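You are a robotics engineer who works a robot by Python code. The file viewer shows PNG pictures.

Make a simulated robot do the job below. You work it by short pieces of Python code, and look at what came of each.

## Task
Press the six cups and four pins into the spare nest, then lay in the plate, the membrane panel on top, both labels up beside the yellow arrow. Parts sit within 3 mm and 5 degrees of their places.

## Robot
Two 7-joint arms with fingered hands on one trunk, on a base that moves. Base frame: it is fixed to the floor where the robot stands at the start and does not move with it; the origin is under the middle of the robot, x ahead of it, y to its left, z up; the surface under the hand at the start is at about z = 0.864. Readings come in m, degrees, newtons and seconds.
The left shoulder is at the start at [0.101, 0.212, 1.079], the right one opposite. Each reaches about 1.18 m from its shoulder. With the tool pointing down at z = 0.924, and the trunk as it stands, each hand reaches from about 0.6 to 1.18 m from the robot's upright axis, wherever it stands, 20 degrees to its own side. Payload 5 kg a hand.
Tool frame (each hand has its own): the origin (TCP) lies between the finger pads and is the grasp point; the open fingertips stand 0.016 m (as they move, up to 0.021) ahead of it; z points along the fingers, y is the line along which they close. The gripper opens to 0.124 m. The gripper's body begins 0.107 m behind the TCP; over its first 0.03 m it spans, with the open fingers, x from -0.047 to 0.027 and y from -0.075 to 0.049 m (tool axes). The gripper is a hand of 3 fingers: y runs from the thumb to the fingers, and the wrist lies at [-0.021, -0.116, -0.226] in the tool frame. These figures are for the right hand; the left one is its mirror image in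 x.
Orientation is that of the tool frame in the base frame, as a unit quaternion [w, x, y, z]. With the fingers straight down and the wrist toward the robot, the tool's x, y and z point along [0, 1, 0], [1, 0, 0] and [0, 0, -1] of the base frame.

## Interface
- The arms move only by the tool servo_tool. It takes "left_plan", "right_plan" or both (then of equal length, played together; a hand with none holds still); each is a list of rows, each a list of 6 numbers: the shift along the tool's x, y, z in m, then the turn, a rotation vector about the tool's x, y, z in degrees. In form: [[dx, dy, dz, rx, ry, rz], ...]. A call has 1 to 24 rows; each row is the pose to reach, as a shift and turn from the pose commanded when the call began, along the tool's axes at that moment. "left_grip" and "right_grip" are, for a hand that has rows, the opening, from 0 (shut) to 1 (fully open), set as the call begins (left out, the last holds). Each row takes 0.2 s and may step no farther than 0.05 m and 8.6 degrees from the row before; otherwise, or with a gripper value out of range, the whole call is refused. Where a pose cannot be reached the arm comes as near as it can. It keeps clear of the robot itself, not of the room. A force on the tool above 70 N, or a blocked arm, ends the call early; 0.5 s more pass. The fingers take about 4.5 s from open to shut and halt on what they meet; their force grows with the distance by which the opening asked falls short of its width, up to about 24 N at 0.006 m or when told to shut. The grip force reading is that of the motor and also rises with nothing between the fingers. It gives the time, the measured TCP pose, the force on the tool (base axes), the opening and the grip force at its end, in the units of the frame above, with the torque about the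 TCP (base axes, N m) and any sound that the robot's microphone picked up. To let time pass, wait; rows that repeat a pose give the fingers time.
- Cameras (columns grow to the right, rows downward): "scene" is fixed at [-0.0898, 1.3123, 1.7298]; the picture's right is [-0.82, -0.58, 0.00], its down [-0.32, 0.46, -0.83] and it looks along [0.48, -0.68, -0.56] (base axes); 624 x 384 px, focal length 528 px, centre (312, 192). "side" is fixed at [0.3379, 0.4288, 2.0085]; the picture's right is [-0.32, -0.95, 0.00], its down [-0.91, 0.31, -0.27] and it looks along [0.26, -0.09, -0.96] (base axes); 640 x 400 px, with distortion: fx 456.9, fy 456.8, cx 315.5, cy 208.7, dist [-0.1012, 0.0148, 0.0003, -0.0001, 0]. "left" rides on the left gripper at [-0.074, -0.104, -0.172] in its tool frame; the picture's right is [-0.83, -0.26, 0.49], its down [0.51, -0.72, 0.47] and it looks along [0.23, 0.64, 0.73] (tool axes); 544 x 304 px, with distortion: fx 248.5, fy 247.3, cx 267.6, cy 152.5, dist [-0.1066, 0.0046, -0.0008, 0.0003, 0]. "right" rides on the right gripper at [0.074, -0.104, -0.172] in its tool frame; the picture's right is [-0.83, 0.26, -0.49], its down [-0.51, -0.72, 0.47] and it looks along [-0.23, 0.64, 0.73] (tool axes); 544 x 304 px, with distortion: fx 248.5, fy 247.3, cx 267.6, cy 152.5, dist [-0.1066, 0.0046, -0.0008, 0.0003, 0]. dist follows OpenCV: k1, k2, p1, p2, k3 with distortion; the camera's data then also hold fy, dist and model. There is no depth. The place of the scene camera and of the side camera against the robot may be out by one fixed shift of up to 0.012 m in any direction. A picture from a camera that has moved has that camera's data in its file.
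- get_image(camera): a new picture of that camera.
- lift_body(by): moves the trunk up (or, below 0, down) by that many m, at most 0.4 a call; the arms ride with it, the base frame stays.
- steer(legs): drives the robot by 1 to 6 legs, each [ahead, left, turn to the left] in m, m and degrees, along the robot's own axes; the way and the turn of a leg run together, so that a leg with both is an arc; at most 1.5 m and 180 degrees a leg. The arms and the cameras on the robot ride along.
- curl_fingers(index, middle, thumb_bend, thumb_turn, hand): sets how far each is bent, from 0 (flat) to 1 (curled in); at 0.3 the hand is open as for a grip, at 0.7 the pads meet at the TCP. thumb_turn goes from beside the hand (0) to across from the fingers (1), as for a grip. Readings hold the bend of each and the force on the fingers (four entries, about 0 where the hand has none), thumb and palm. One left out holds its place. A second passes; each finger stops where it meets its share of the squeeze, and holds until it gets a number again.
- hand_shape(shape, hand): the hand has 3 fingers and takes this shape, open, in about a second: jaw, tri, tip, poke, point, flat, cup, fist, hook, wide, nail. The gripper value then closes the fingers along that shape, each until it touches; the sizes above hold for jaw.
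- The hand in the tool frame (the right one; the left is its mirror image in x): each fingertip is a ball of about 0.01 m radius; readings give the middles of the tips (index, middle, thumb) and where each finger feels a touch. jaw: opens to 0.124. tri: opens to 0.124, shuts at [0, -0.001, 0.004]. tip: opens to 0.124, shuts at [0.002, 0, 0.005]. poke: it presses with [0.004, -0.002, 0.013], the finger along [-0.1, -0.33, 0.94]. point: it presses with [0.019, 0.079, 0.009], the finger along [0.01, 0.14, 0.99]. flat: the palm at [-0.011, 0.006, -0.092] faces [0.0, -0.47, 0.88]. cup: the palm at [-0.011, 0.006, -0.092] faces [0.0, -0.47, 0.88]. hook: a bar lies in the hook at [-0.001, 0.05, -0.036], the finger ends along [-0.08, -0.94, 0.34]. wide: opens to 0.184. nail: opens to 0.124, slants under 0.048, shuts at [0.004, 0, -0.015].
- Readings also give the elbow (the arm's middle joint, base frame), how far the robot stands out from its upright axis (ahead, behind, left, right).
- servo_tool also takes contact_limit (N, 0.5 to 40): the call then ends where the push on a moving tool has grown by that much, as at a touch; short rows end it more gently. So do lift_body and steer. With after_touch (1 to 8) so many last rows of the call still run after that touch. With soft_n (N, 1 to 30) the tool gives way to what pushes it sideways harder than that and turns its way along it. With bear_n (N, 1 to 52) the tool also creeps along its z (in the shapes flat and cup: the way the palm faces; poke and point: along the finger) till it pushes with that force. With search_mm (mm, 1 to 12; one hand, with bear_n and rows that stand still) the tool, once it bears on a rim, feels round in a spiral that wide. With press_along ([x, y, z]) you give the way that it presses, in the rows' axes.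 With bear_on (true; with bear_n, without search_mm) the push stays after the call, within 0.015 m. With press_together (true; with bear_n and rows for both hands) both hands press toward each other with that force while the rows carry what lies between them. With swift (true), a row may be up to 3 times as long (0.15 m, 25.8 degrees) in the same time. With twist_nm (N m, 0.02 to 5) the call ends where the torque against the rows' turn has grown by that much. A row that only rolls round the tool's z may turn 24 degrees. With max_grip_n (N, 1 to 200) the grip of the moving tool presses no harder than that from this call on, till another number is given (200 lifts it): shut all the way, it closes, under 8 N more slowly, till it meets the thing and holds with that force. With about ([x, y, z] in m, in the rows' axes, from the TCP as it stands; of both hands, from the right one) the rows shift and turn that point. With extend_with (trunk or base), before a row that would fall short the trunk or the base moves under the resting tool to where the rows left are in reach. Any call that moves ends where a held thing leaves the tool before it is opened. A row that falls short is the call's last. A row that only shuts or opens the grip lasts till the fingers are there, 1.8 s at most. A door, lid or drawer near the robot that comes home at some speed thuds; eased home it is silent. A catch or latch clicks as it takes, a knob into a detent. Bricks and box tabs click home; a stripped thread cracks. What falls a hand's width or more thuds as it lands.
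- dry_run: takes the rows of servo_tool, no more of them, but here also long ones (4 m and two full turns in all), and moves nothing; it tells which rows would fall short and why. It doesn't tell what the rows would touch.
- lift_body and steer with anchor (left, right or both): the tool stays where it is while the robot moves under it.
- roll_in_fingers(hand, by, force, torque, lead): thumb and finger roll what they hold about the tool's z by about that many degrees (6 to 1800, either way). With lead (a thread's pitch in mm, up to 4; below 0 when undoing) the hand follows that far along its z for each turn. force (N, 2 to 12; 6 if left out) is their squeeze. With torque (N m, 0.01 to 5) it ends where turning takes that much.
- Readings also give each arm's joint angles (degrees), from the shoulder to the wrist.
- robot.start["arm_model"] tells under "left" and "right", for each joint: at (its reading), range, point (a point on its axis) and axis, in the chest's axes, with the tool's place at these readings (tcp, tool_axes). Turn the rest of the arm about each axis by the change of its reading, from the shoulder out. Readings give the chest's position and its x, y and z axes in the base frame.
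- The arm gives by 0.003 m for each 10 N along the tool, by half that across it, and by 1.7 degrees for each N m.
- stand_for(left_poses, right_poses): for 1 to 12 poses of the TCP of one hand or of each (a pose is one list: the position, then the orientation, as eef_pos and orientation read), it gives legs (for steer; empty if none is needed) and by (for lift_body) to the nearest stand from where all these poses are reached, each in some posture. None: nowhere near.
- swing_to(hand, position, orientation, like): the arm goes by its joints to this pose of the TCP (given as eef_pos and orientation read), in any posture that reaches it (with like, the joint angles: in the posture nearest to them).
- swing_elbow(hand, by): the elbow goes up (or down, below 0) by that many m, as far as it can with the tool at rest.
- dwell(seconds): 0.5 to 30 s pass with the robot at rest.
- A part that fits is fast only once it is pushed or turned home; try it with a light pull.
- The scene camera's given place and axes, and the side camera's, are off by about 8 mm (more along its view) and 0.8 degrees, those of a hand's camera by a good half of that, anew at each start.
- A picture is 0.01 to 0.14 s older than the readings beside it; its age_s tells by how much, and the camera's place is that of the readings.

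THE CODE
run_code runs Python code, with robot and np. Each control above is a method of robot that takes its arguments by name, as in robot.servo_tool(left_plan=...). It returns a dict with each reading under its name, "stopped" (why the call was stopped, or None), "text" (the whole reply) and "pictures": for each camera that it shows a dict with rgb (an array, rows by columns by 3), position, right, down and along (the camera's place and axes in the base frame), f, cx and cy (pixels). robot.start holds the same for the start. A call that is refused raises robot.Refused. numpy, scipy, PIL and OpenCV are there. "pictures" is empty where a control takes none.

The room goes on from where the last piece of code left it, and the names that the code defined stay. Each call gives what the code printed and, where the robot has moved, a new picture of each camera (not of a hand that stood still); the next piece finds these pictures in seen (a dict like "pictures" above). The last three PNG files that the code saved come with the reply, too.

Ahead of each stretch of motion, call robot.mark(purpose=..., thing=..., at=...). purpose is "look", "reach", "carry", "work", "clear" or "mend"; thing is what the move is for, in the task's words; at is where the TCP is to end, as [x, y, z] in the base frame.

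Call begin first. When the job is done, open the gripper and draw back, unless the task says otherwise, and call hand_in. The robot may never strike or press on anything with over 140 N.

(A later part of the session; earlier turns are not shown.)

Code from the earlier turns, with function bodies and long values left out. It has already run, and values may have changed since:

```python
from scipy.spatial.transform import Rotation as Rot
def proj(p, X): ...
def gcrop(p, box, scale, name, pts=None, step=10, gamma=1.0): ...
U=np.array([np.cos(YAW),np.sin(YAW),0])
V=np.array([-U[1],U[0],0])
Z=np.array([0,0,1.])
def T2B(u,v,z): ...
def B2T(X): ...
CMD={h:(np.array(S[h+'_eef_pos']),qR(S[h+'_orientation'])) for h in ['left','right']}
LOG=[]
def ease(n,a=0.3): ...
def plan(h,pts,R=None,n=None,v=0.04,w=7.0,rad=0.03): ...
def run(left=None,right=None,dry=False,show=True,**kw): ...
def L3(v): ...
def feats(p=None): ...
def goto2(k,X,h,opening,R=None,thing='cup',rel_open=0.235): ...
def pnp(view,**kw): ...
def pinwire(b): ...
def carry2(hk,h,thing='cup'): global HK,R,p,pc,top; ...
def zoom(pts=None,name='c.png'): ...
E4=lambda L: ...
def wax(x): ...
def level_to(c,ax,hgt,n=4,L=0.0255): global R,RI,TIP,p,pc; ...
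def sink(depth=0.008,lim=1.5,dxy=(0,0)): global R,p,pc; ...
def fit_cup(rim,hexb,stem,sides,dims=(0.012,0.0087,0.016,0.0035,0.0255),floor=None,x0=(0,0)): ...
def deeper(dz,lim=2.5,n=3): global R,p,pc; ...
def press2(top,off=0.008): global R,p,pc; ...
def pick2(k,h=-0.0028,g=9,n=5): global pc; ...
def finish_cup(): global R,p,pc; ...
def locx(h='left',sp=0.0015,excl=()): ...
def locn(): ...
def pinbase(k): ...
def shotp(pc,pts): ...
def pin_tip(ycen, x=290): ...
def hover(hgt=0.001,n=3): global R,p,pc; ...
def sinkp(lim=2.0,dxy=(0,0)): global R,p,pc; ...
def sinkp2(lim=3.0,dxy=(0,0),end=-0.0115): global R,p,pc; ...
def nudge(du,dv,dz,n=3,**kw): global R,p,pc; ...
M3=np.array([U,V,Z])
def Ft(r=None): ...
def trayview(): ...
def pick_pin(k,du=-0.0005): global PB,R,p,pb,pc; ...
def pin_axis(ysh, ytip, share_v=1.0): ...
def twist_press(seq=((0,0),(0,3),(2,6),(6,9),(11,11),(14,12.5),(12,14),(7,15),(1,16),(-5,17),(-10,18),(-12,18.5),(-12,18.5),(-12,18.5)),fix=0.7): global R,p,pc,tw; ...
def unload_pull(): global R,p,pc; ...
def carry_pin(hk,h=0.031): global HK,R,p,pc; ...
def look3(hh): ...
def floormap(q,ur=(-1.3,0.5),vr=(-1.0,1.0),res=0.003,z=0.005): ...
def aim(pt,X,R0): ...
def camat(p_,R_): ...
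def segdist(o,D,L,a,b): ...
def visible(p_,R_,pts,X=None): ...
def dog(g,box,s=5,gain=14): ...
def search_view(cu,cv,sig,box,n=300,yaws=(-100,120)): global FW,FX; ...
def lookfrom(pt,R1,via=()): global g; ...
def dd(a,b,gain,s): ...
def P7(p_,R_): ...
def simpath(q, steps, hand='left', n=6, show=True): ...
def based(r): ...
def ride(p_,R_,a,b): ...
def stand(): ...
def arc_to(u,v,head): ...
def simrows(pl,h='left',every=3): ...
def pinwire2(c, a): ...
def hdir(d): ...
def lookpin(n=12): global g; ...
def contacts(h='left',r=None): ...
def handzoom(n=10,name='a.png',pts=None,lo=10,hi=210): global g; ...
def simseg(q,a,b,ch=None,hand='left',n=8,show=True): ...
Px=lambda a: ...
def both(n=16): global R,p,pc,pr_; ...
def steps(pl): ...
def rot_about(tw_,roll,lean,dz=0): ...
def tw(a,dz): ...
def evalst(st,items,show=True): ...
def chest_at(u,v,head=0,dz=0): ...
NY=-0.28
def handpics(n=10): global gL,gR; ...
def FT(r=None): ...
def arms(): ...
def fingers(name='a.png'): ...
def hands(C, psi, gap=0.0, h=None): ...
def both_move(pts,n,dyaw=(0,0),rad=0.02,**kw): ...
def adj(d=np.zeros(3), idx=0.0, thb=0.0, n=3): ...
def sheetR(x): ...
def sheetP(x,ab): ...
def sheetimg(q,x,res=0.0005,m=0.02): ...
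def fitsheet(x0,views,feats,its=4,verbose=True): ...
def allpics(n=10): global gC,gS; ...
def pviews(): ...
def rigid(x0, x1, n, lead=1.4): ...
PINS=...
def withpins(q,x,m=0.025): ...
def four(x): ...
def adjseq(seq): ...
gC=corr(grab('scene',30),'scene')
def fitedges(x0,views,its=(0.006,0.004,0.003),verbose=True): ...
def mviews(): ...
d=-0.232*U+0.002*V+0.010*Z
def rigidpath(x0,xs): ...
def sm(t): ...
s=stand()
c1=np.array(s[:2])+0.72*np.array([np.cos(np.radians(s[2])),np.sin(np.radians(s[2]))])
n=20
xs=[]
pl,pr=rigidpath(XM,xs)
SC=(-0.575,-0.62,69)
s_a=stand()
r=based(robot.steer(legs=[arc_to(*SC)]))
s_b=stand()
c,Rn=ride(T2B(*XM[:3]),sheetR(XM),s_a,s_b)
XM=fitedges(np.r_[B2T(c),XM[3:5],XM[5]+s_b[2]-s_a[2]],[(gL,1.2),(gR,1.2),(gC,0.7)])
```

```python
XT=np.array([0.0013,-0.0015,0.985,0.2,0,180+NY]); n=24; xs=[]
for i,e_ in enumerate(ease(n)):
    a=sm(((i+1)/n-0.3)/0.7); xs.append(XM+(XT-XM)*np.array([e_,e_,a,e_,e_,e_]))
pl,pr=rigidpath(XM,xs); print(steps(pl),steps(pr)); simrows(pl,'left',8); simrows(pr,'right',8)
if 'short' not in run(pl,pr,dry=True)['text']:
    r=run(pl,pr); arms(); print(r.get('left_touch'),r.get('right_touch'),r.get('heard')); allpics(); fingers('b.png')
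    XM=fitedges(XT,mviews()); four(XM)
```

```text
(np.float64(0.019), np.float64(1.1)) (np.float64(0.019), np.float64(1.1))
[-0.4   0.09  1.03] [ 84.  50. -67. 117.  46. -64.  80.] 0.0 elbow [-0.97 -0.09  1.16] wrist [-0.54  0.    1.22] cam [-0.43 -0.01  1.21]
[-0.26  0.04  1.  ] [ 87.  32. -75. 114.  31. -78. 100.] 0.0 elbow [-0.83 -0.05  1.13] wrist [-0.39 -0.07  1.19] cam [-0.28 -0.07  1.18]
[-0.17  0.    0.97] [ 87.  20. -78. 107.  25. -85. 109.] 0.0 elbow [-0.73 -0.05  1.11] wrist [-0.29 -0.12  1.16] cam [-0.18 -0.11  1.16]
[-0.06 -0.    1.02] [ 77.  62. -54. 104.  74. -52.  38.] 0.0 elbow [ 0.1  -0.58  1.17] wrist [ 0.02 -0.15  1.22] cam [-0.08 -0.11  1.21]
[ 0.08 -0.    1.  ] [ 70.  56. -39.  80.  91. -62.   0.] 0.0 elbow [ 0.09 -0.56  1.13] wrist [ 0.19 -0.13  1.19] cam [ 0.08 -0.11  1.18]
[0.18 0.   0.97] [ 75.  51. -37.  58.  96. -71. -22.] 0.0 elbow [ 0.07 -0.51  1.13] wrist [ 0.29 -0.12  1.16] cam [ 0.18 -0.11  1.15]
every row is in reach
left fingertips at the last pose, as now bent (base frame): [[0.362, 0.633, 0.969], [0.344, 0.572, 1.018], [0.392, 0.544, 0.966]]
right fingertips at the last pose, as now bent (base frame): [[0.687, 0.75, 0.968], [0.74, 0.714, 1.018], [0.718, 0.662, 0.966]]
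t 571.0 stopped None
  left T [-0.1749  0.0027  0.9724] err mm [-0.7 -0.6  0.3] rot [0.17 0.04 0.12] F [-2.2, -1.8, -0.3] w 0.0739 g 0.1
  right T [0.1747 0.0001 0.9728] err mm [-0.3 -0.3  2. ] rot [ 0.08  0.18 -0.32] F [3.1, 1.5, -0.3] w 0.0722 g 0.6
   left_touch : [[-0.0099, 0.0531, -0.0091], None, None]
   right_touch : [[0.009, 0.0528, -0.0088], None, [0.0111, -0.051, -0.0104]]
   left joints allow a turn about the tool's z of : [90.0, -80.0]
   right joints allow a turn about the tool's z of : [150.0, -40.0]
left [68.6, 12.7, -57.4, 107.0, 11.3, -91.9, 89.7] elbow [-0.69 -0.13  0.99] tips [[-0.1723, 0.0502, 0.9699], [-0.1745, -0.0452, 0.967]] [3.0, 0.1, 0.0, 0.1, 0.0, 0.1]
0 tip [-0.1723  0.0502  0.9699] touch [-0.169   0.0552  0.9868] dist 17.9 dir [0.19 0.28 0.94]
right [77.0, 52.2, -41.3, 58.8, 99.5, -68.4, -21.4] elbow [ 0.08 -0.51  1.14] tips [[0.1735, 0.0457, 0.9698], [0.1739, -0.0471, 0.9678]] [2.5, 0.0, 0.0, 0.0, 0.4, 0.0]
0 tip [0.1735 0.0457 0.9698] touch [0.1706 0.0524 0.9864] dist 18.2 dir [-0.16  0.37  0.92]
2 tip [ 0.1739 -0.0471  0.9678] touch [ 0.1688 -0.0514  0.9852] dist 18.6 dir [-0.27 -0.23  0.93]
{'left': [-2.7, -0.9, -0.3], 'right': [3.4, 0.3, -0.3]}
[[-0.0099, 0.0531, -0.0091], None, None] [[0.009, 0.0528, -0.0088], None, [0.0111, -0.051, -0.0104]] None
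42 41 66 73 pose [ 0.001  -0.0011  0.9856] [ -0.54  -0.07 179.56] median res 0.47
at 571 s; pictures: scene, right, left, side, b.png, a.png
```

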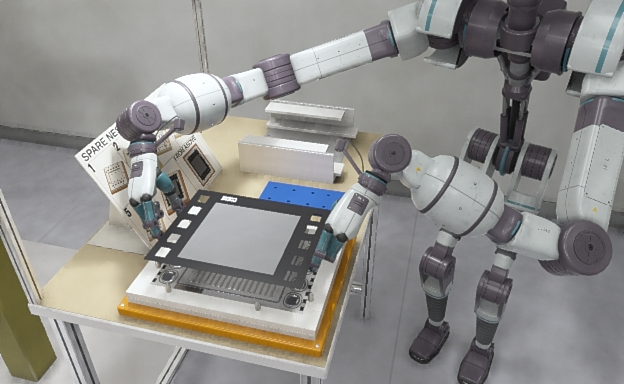

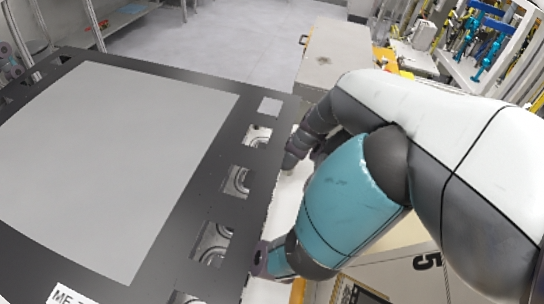

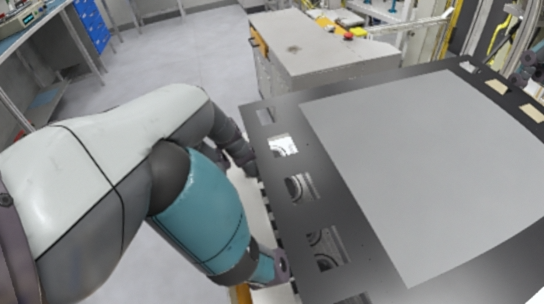

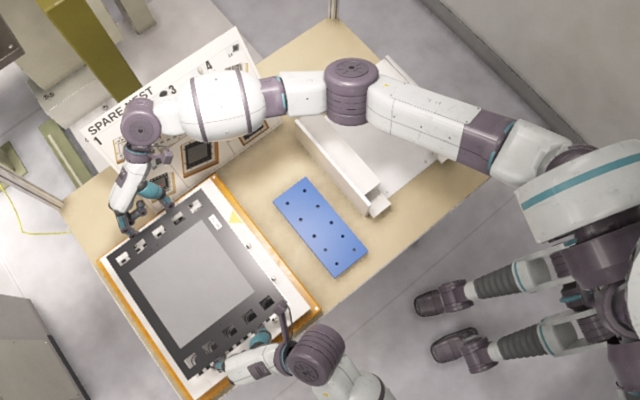

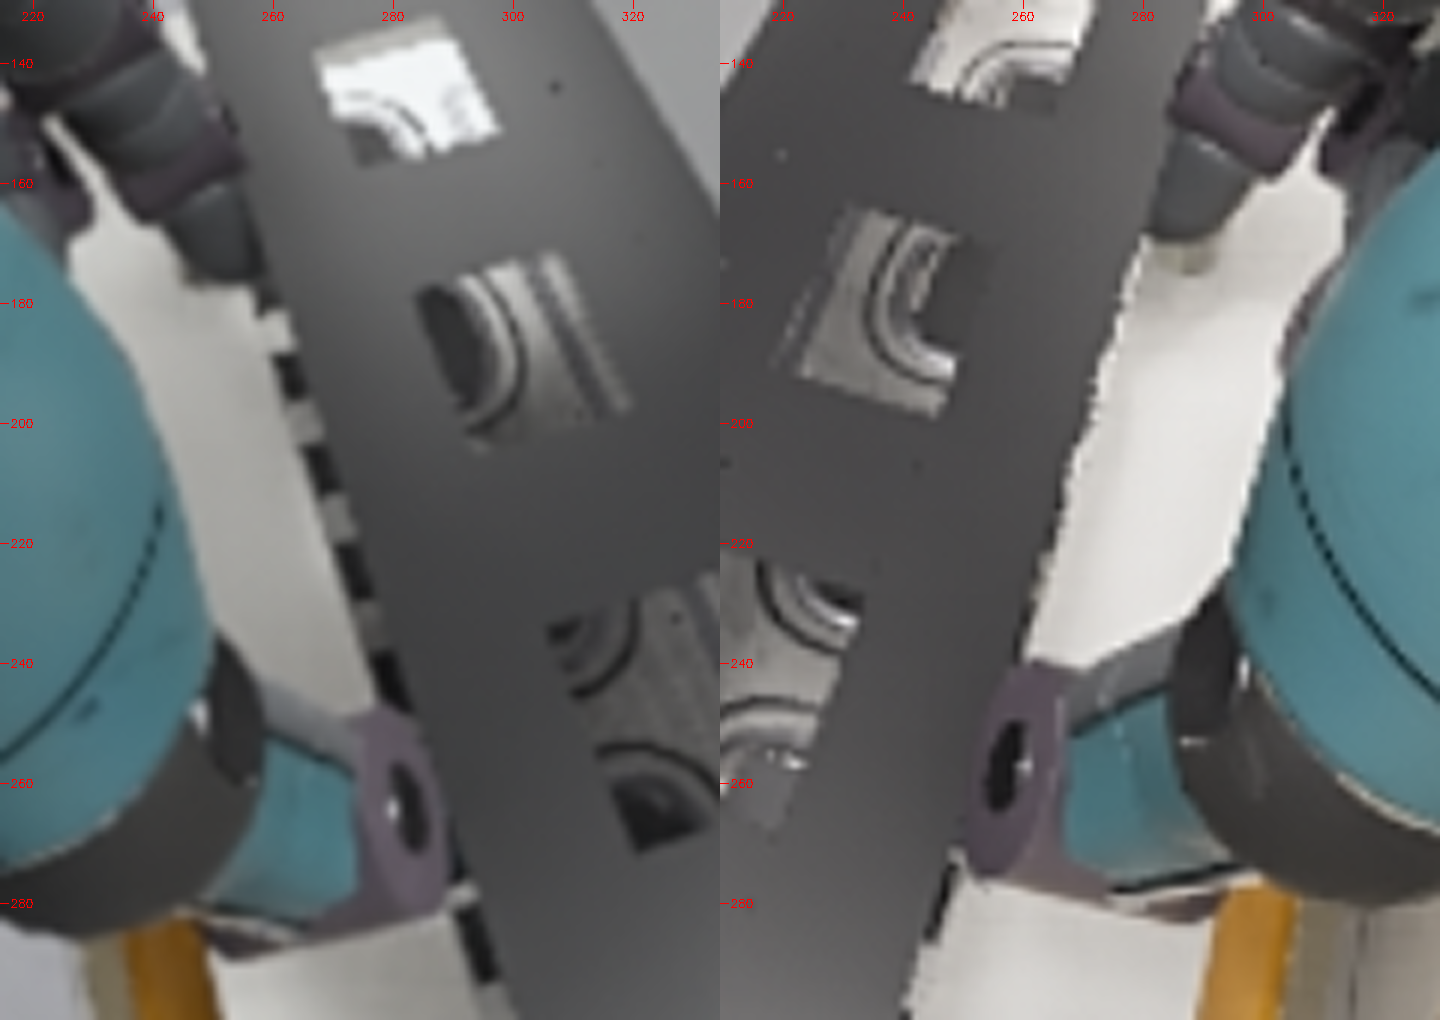

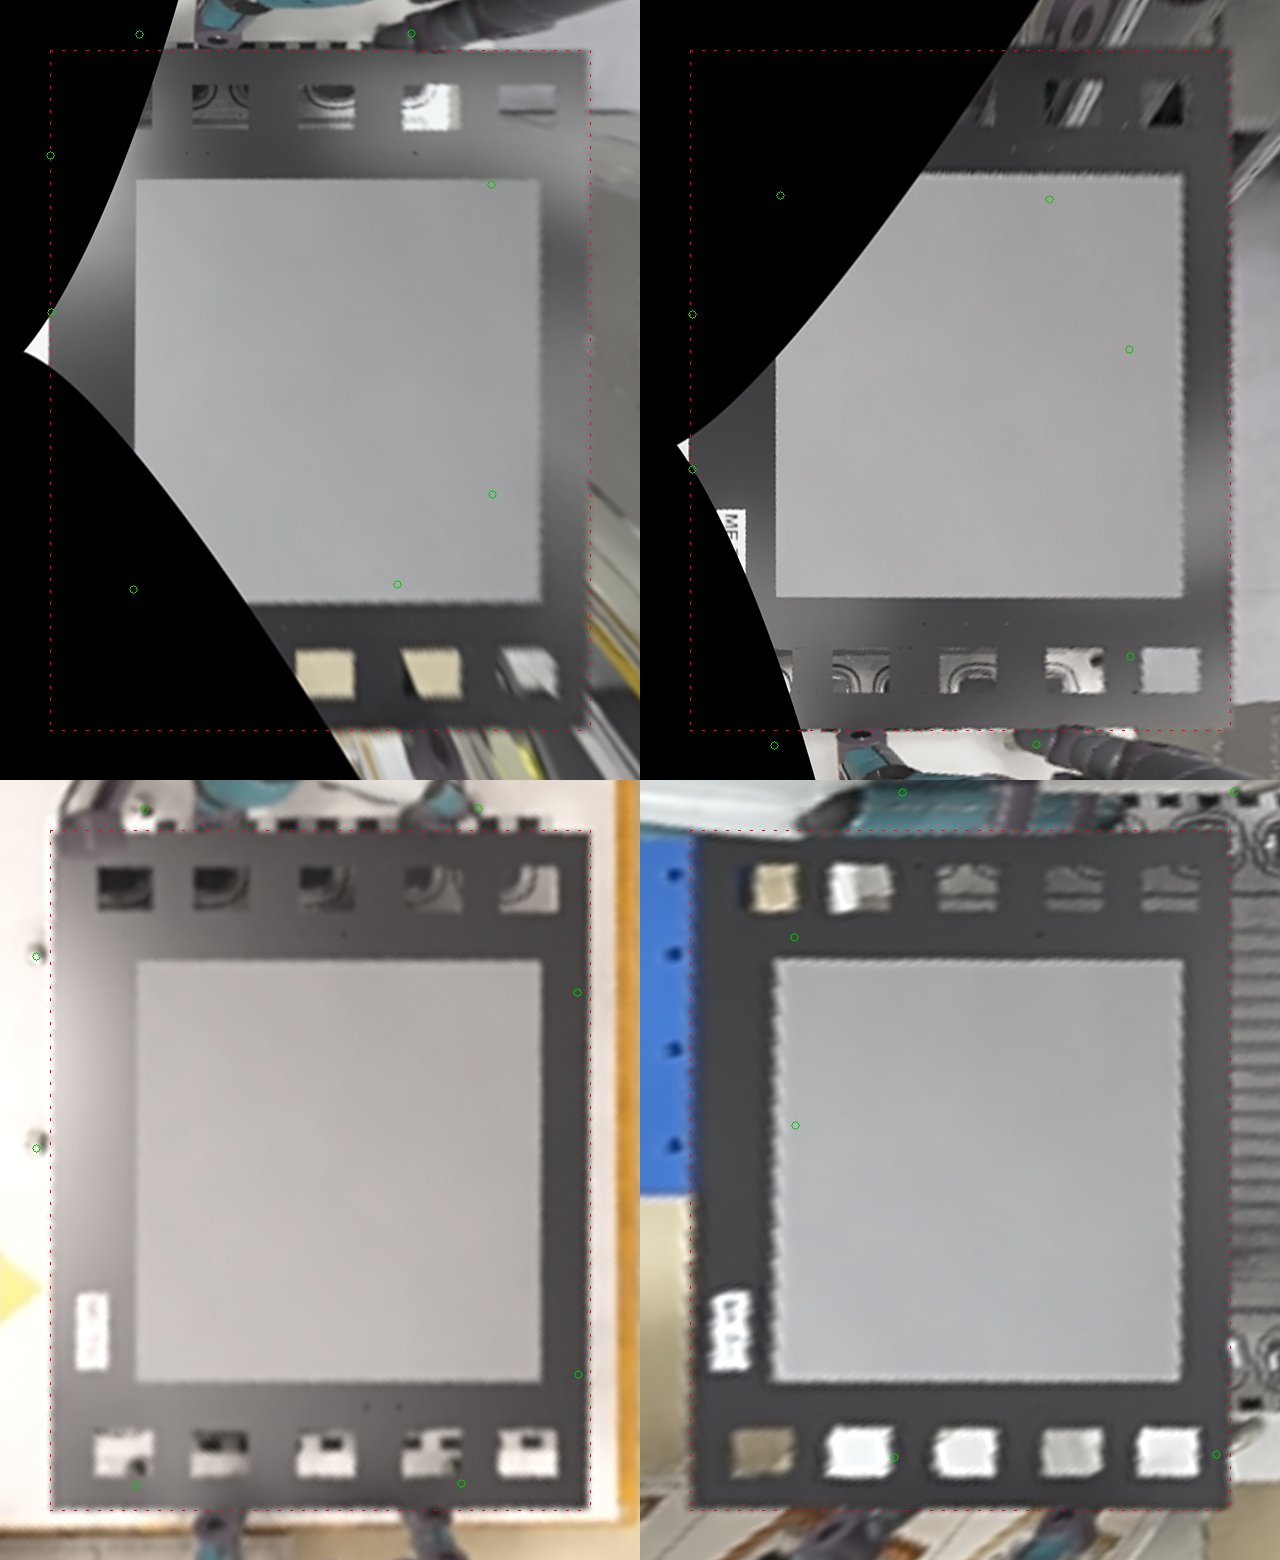

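```python
XT=np.array([0.0013,-0.0015,XM[2]-0.033,0.2,0,180+NY])
pl,pr=rigid(XM,XT,6); keep=dict(CMD); CMD['left'],CMD['right']=pl[-1],pr[-1]
l2,r2=adjseq([(-0.3,0.8,0.6),(-0.6,1.5,1.5),(-1,2.0,2.7),(-1.3,2.4,3.9),(-1.5,2.7,4.8)]); CMD.update(keep)
r=run(pl+l2,pr+r2); arms(); print(r.get('left_touch'),r.get('right_touch'),r.get('heard')); allpics(); fingers('b.png')
XM=fitedges(XT-[0,0,0.007,0,0,0],mviews(),its=(0.009,0.006,0.004,0.003)); four(XM)
```

```text
t 573.6 stopped None
  left T [-0.1783  0.0022  0.9376] err mm [-0.9  0.   0.3] rot [0.11 0.37 0.2 ] F [0.1, 1.1, -0.6] w 0.0729 g 0.1
  right T [0.1778 0.0007 0.9365] err mm [-1.4  0.1  0. ] rot [-0.13  0.03 -0.18] F [0.5, -0.5, 0.4] w 0.0723 g 0.5
   left joints allow a turn about the tool's z of : [80.0, -40.0]
   right joints allow a turn about the tool's z of : [150.0, -30.0]
left [66.5, 13.8, -58.4, 105.8, 10.8, -88.3, 89.6] elbow [-0.71 -0.13  0.97] tips [[-0.175, 0.0496, 0.9345], [-0.1788, -0.0457, 0.9327]] [0.2, 0.0, 0.1, 0.0, 0.1, 0.0]
right [76.4, 49.8, -41.1, 54.2, 99.4, -69.3, -26.0] elbow [ 0.07 -0.5   1.13] tips [[0.1754, 0.0463, 0.9327], [0.1783, -0.0465, 0.9323]] [0.1, 0.1, 0.1, 0.0, 0.1, 0.0]
{'left': [0.5, 1.0, -0.6], 'right': [0.3, -0.6, 0.4]}
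None None None
42 47 54 71 pose [ 0.0005 -0.0022  0.9443] [ -4.66   0.05 179.52] median res 0.32
at 574 s; pictures: scene, right, left, side, b.png, a.png
```

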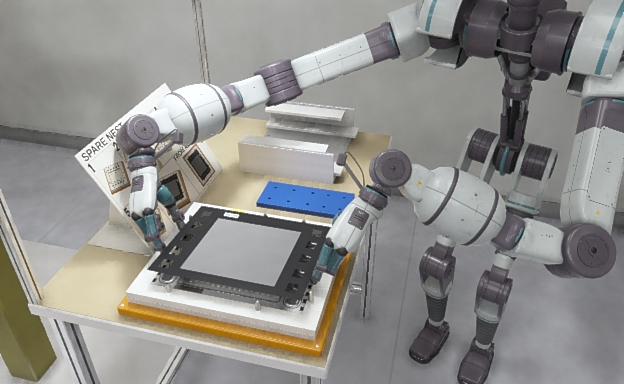

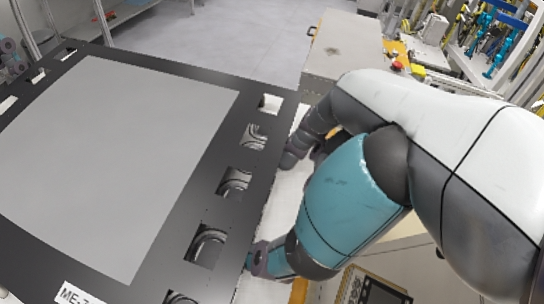

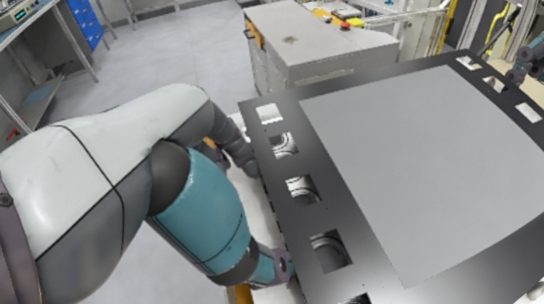

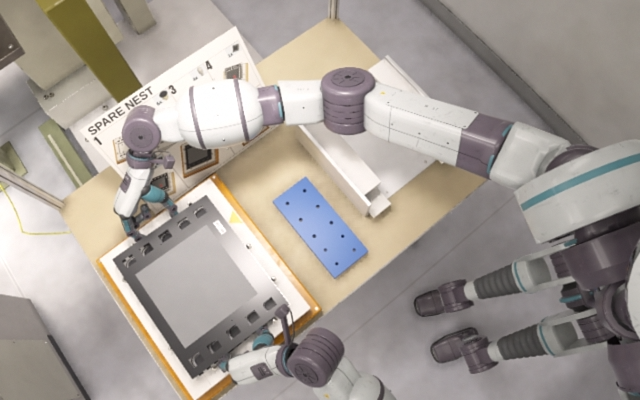

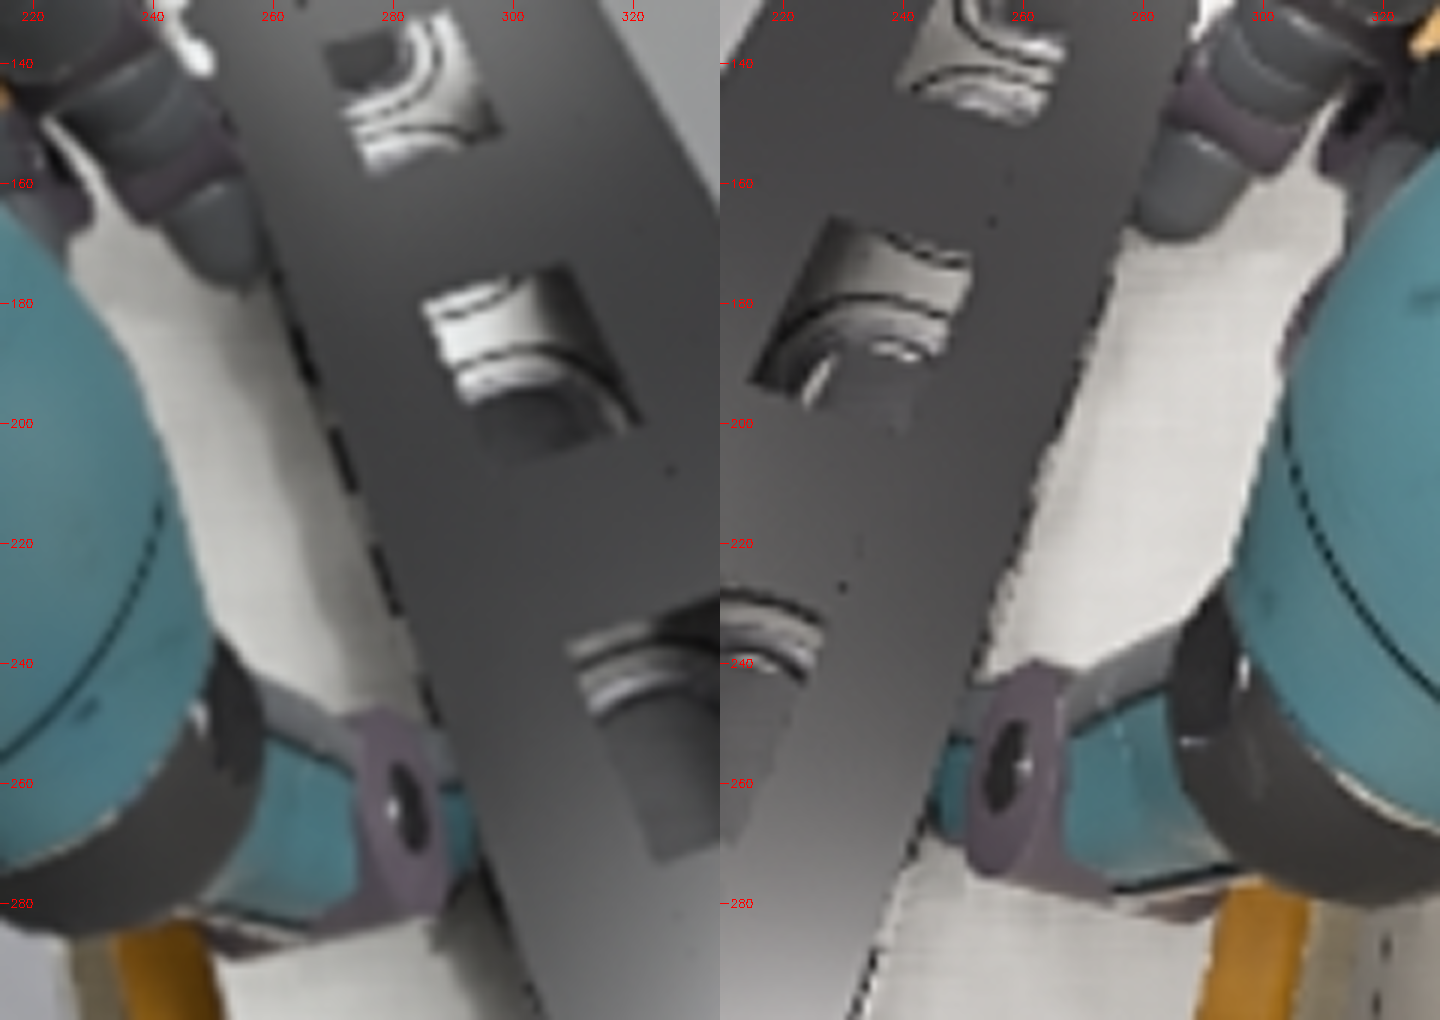

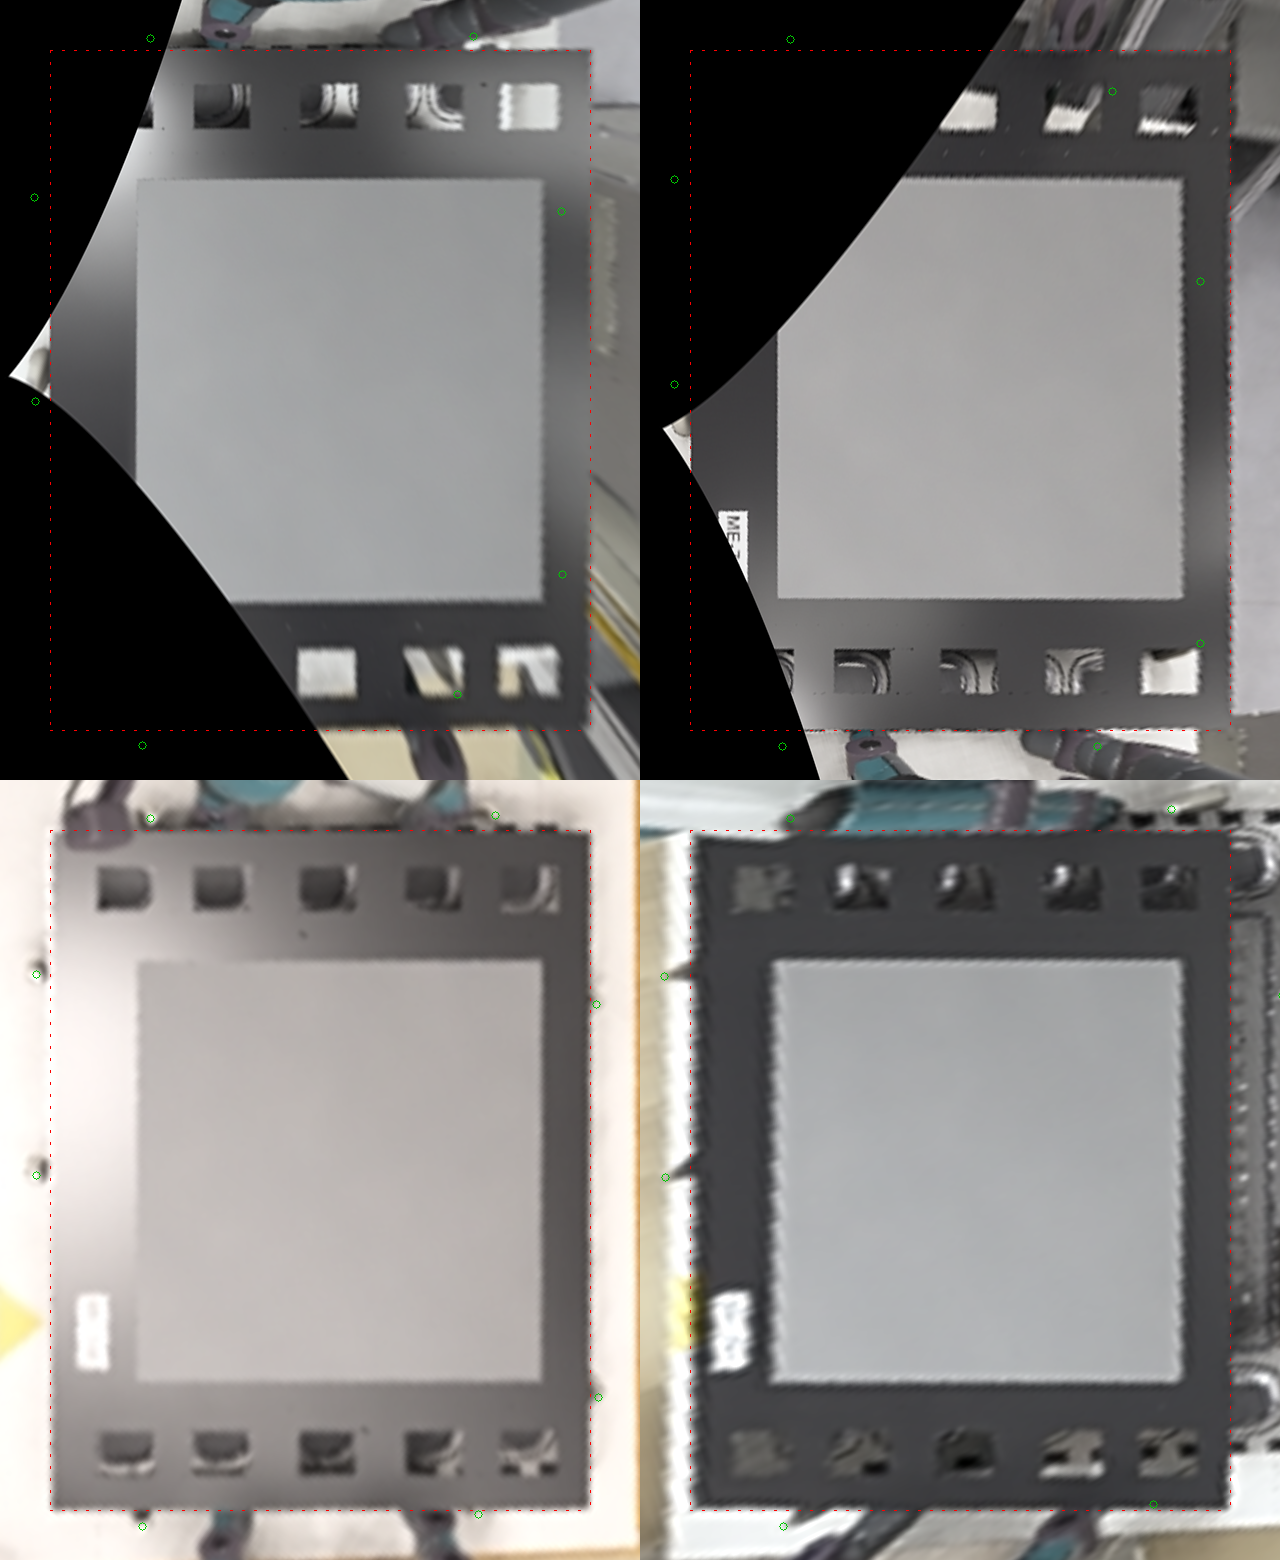

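```python
seq=[(0,0.6,0.0),(-0.2,1.2,0.1),(-0.3,1.8,0.3),(-0.4,2.4,0.7),(-0.5,3.0,1.3),(-0.5,3.6,2.1),(-0.5,4.3,3.1),(-0.5,5.5,4.5),(-0.2,7.5,6.5),(0.5,10,8.5)]
r=run(*adjseq(seq)); arms(); print(r.get('heard')); allpics()
XM=fitedges([0.0013,-0.0015,0.920,0,0,180+NY],mviews()); four(XM)
```

```text
t 576.0 stopped None
  left T [-0.1878  0.002   0.9367] err mm [-1.  -0.4 -1.1] rot [ 0.23  0.39 -0.18] F [-0.6, 0.6, -0.3] w 0.073 g 0.1
  right T [0.189  0.001  0.9365] err mm [ 0.3  1.1 -0.5] rot [-0.12  0.01  0.21] F [-0.1, 0.2, 0.2] w 0.0732 g 0.0
   left joints allow a turn about the tool's z of : [80.0, -40.0]
   right joints allow a turn about the tool's z of : [140.0, -30.0]
left [66.0, 14.6, -58.1, 107.0, 10.6, -88.9, 89.8] elbow [-0.72 -0.14  0.97] tips [[-0.1849, 0.0494, 0.9337], [-0.1879, -0.0459, 0.9317]] [0.1, 0.0, 0.0, 0.0, 0.1, 0.1]
right [77.2, 49.4, -40.9, 52.2, 99.2, -69.8, -26.9] elbow [ 0.07 -0.49  1.13] tips [[0.1858, 0.0479, 0.9319], [0.1875, -0.047, 0.9316]] [0.0, 0.0, 0.1, 0.0, 0.0, 0.0]
{'left': [-0.4, 0.8, -0.3], 'right': [-0.0, 0.2, 0.2]}
None
52 51 66 76 pose [ 0.0005 -0.0009  0.9167] [ -0.3   -0.12 179.76] median res 0.38
at 576 s; pictures: scene, right, left, side, a.png
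```

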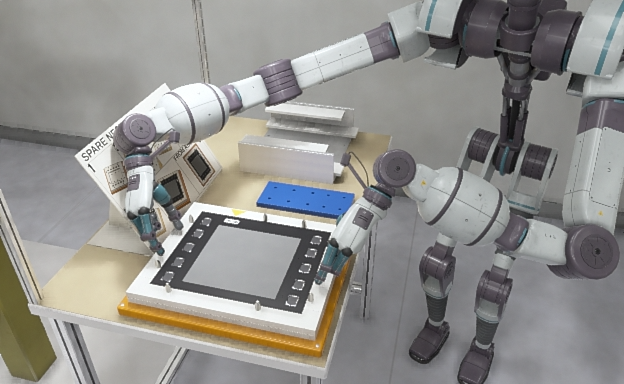

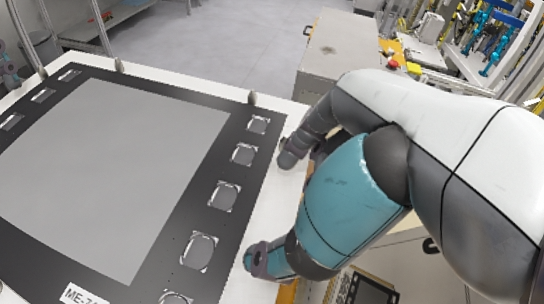

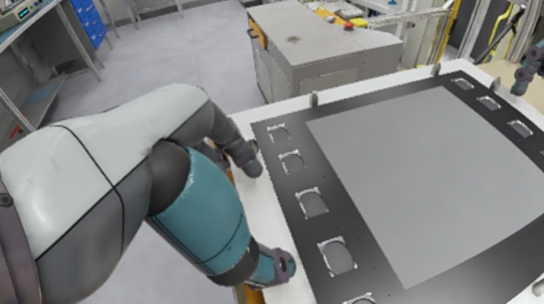

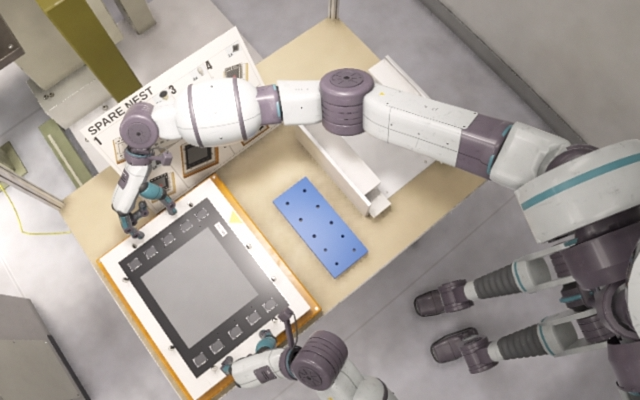

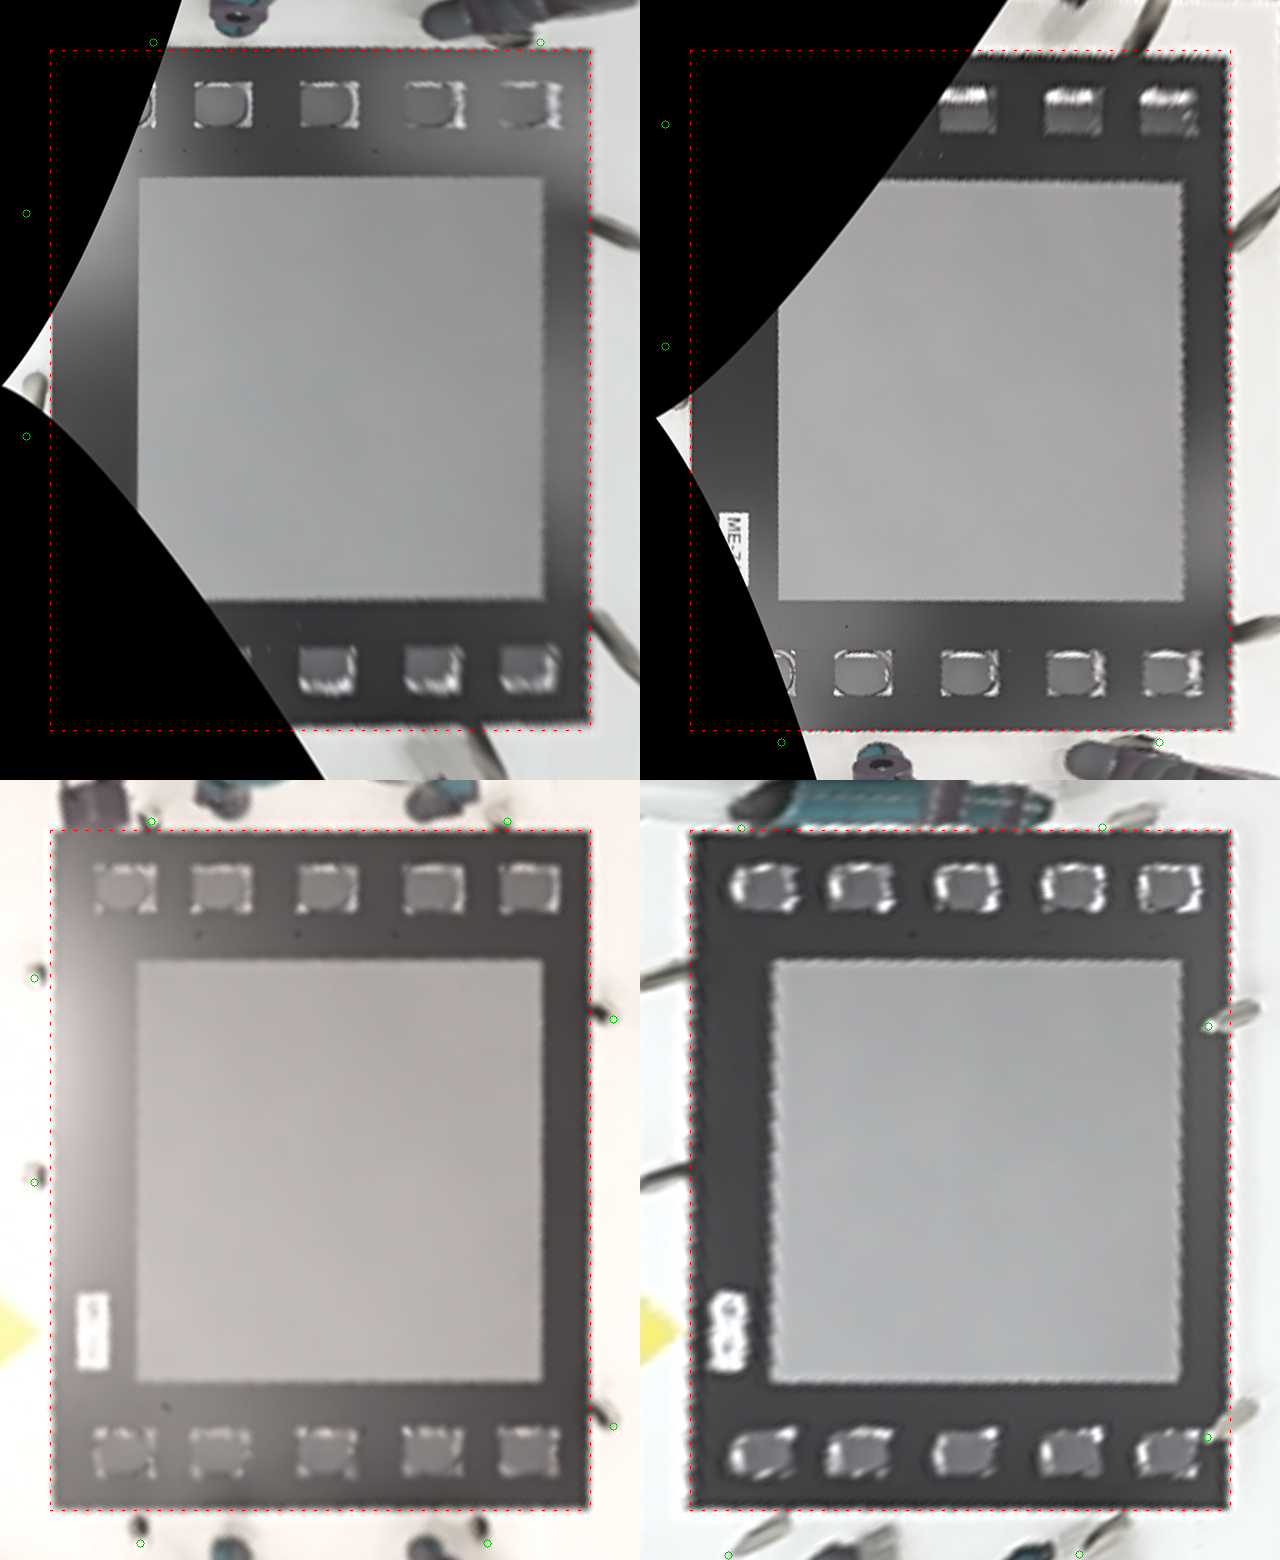

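```python
pL,pR=CMD['left'][0],CMD['right'][0]; Q=Rot.from_euler('z',-15,degrees=True).as_matrix()
eL=T2B(-0.42,0.06,1.08); eR=T2B(-0.04,-0.06,1.12)
robot.mark(purpose='clear',thing='membrane panel',at=L3(eL))
r=run(plan('left',[pL+0.04*Z],n=2),plan('right',[pR+0.04*Z],n=2),show=False)
pl=plan('left',[pL+0.10*Z,eL],Q@CMD['left'][1],n=10,rad=0.06); pr=plan('right',[pR+0.12*Z,eR],Q@CMD['right'][1],n=10,rad=0.06)
r=run(pl,pr,left_grip=1,right_grip=1); print(r.get('heard')); allpics(20)
XM=fitedges([0.0013,-0.0015,0.918,0,0,180+NY],mviews())
print('offset mm',np.round((XM[:2]-[0.0013,-0.0015])*1000,1),'yaw',XM[5]-180-NY)
print([(l['time_s'],l['heard']) for l in LOG if l.get('heard')])
gcrop(gC,(105,185,370,370),5,'a.png',proj(gC,PINS),step=20)
```

```text
t 579.4 stopped None
  left T [-0.4196  0.0592  1.0806] err mm [ 0.7 -0.6  0.6] rot [ 0.15 -0.12  0.03] F [0.2, 0.5, -0.2] w 0.109 g 0.1
  right T [-0.0399 -0.0607  1.1175] err mm [ 0.4 -0.6 -2.5] rot [ 0.11  0.04 -0.21] F [-0.4, 0.3, -1.2] w 0.1113 g 0.0
   left joints allow a turn about the tool's z of : [230.0, -100.0]
   right joints allow a turn about the tool's z of : [150.0, -190.0]
None
62 40 61 76 pose [ 0.0007 -0.0011  0.917 ] [ -0.25  -0.16 179.71] median res 0.23
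offset mm [-0.6  0.4] yaw -0.0077664352618296295
[(51.3, 'snap'), (62.1, 'pop'), (71.1, 'snap'), (79.7, 'pop'), (111.4, 'snap'), (137.8, 'snap'), (195.4, 'snap'), (229.7, 'snap'), (260.3, 'snap'), (285.8, 'snap'), (324.3, 'snap'), (342.7, 'snap'), (476.6, 'snap'), (500.3, 'snap')]
at 593 s; pictures: scene, right, left, side, a.png
```

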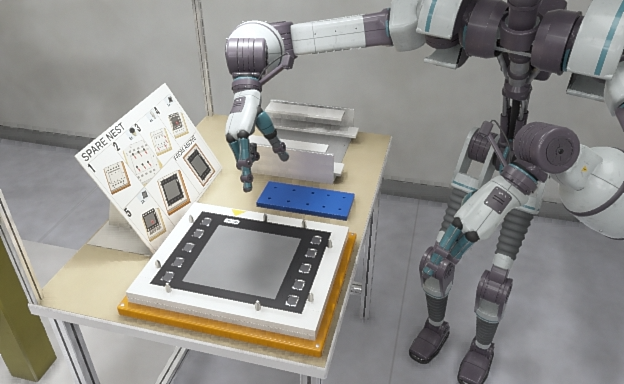

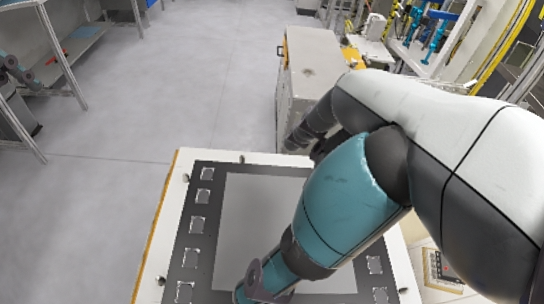

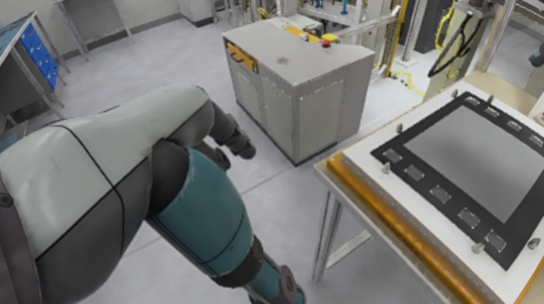

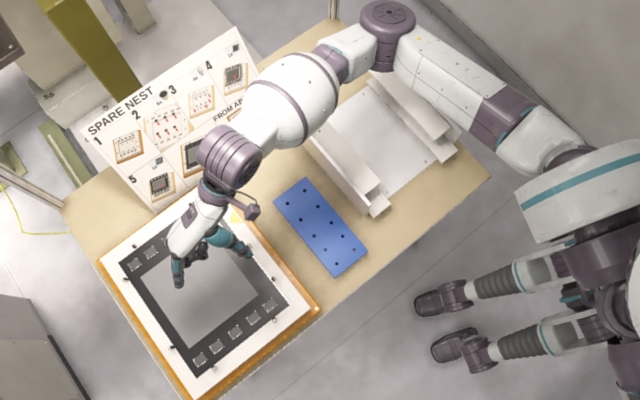

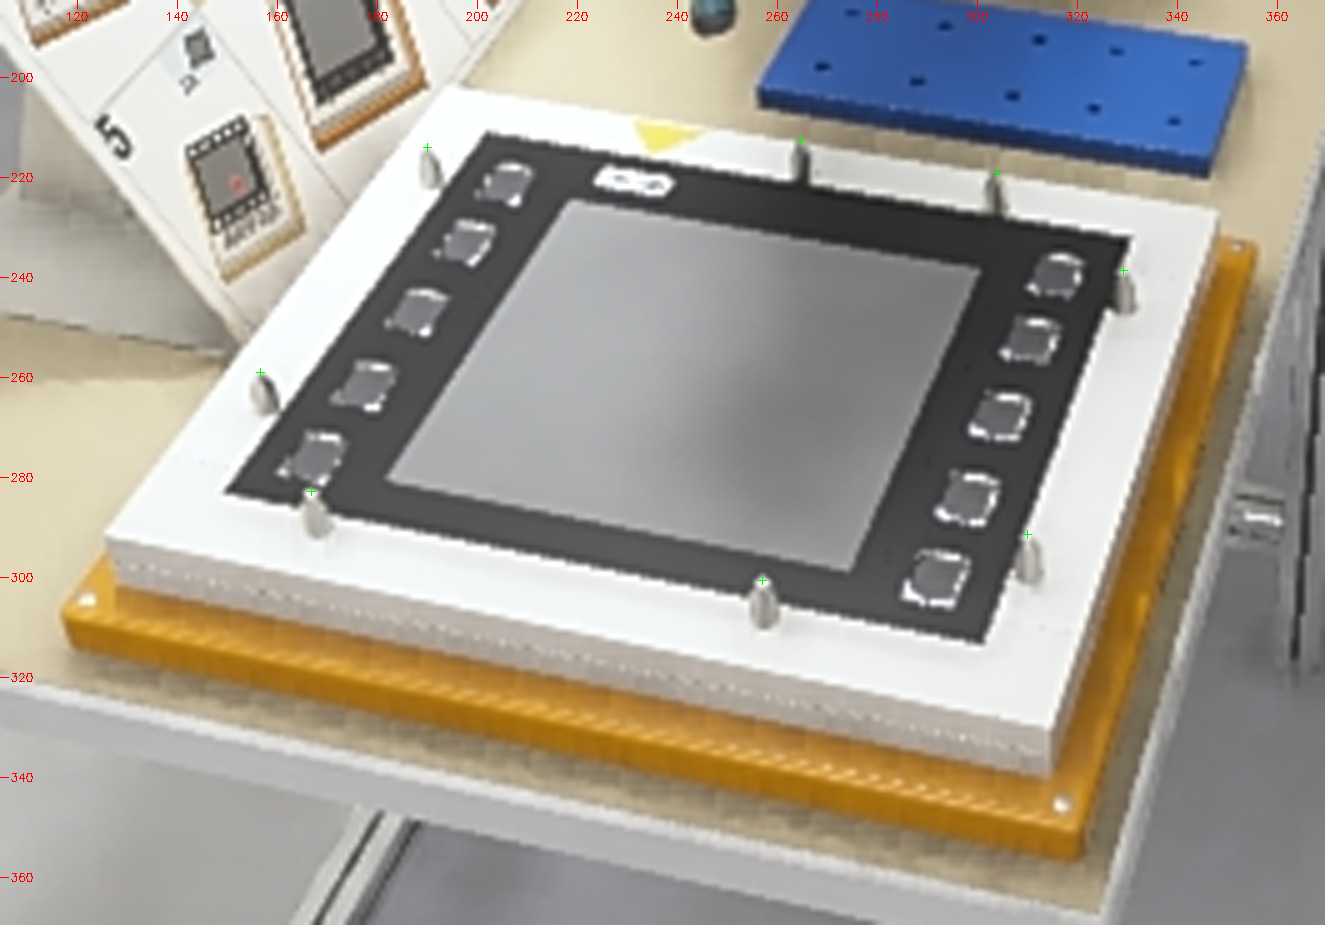

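Request:
hand_in()

```text
Handed in.
```

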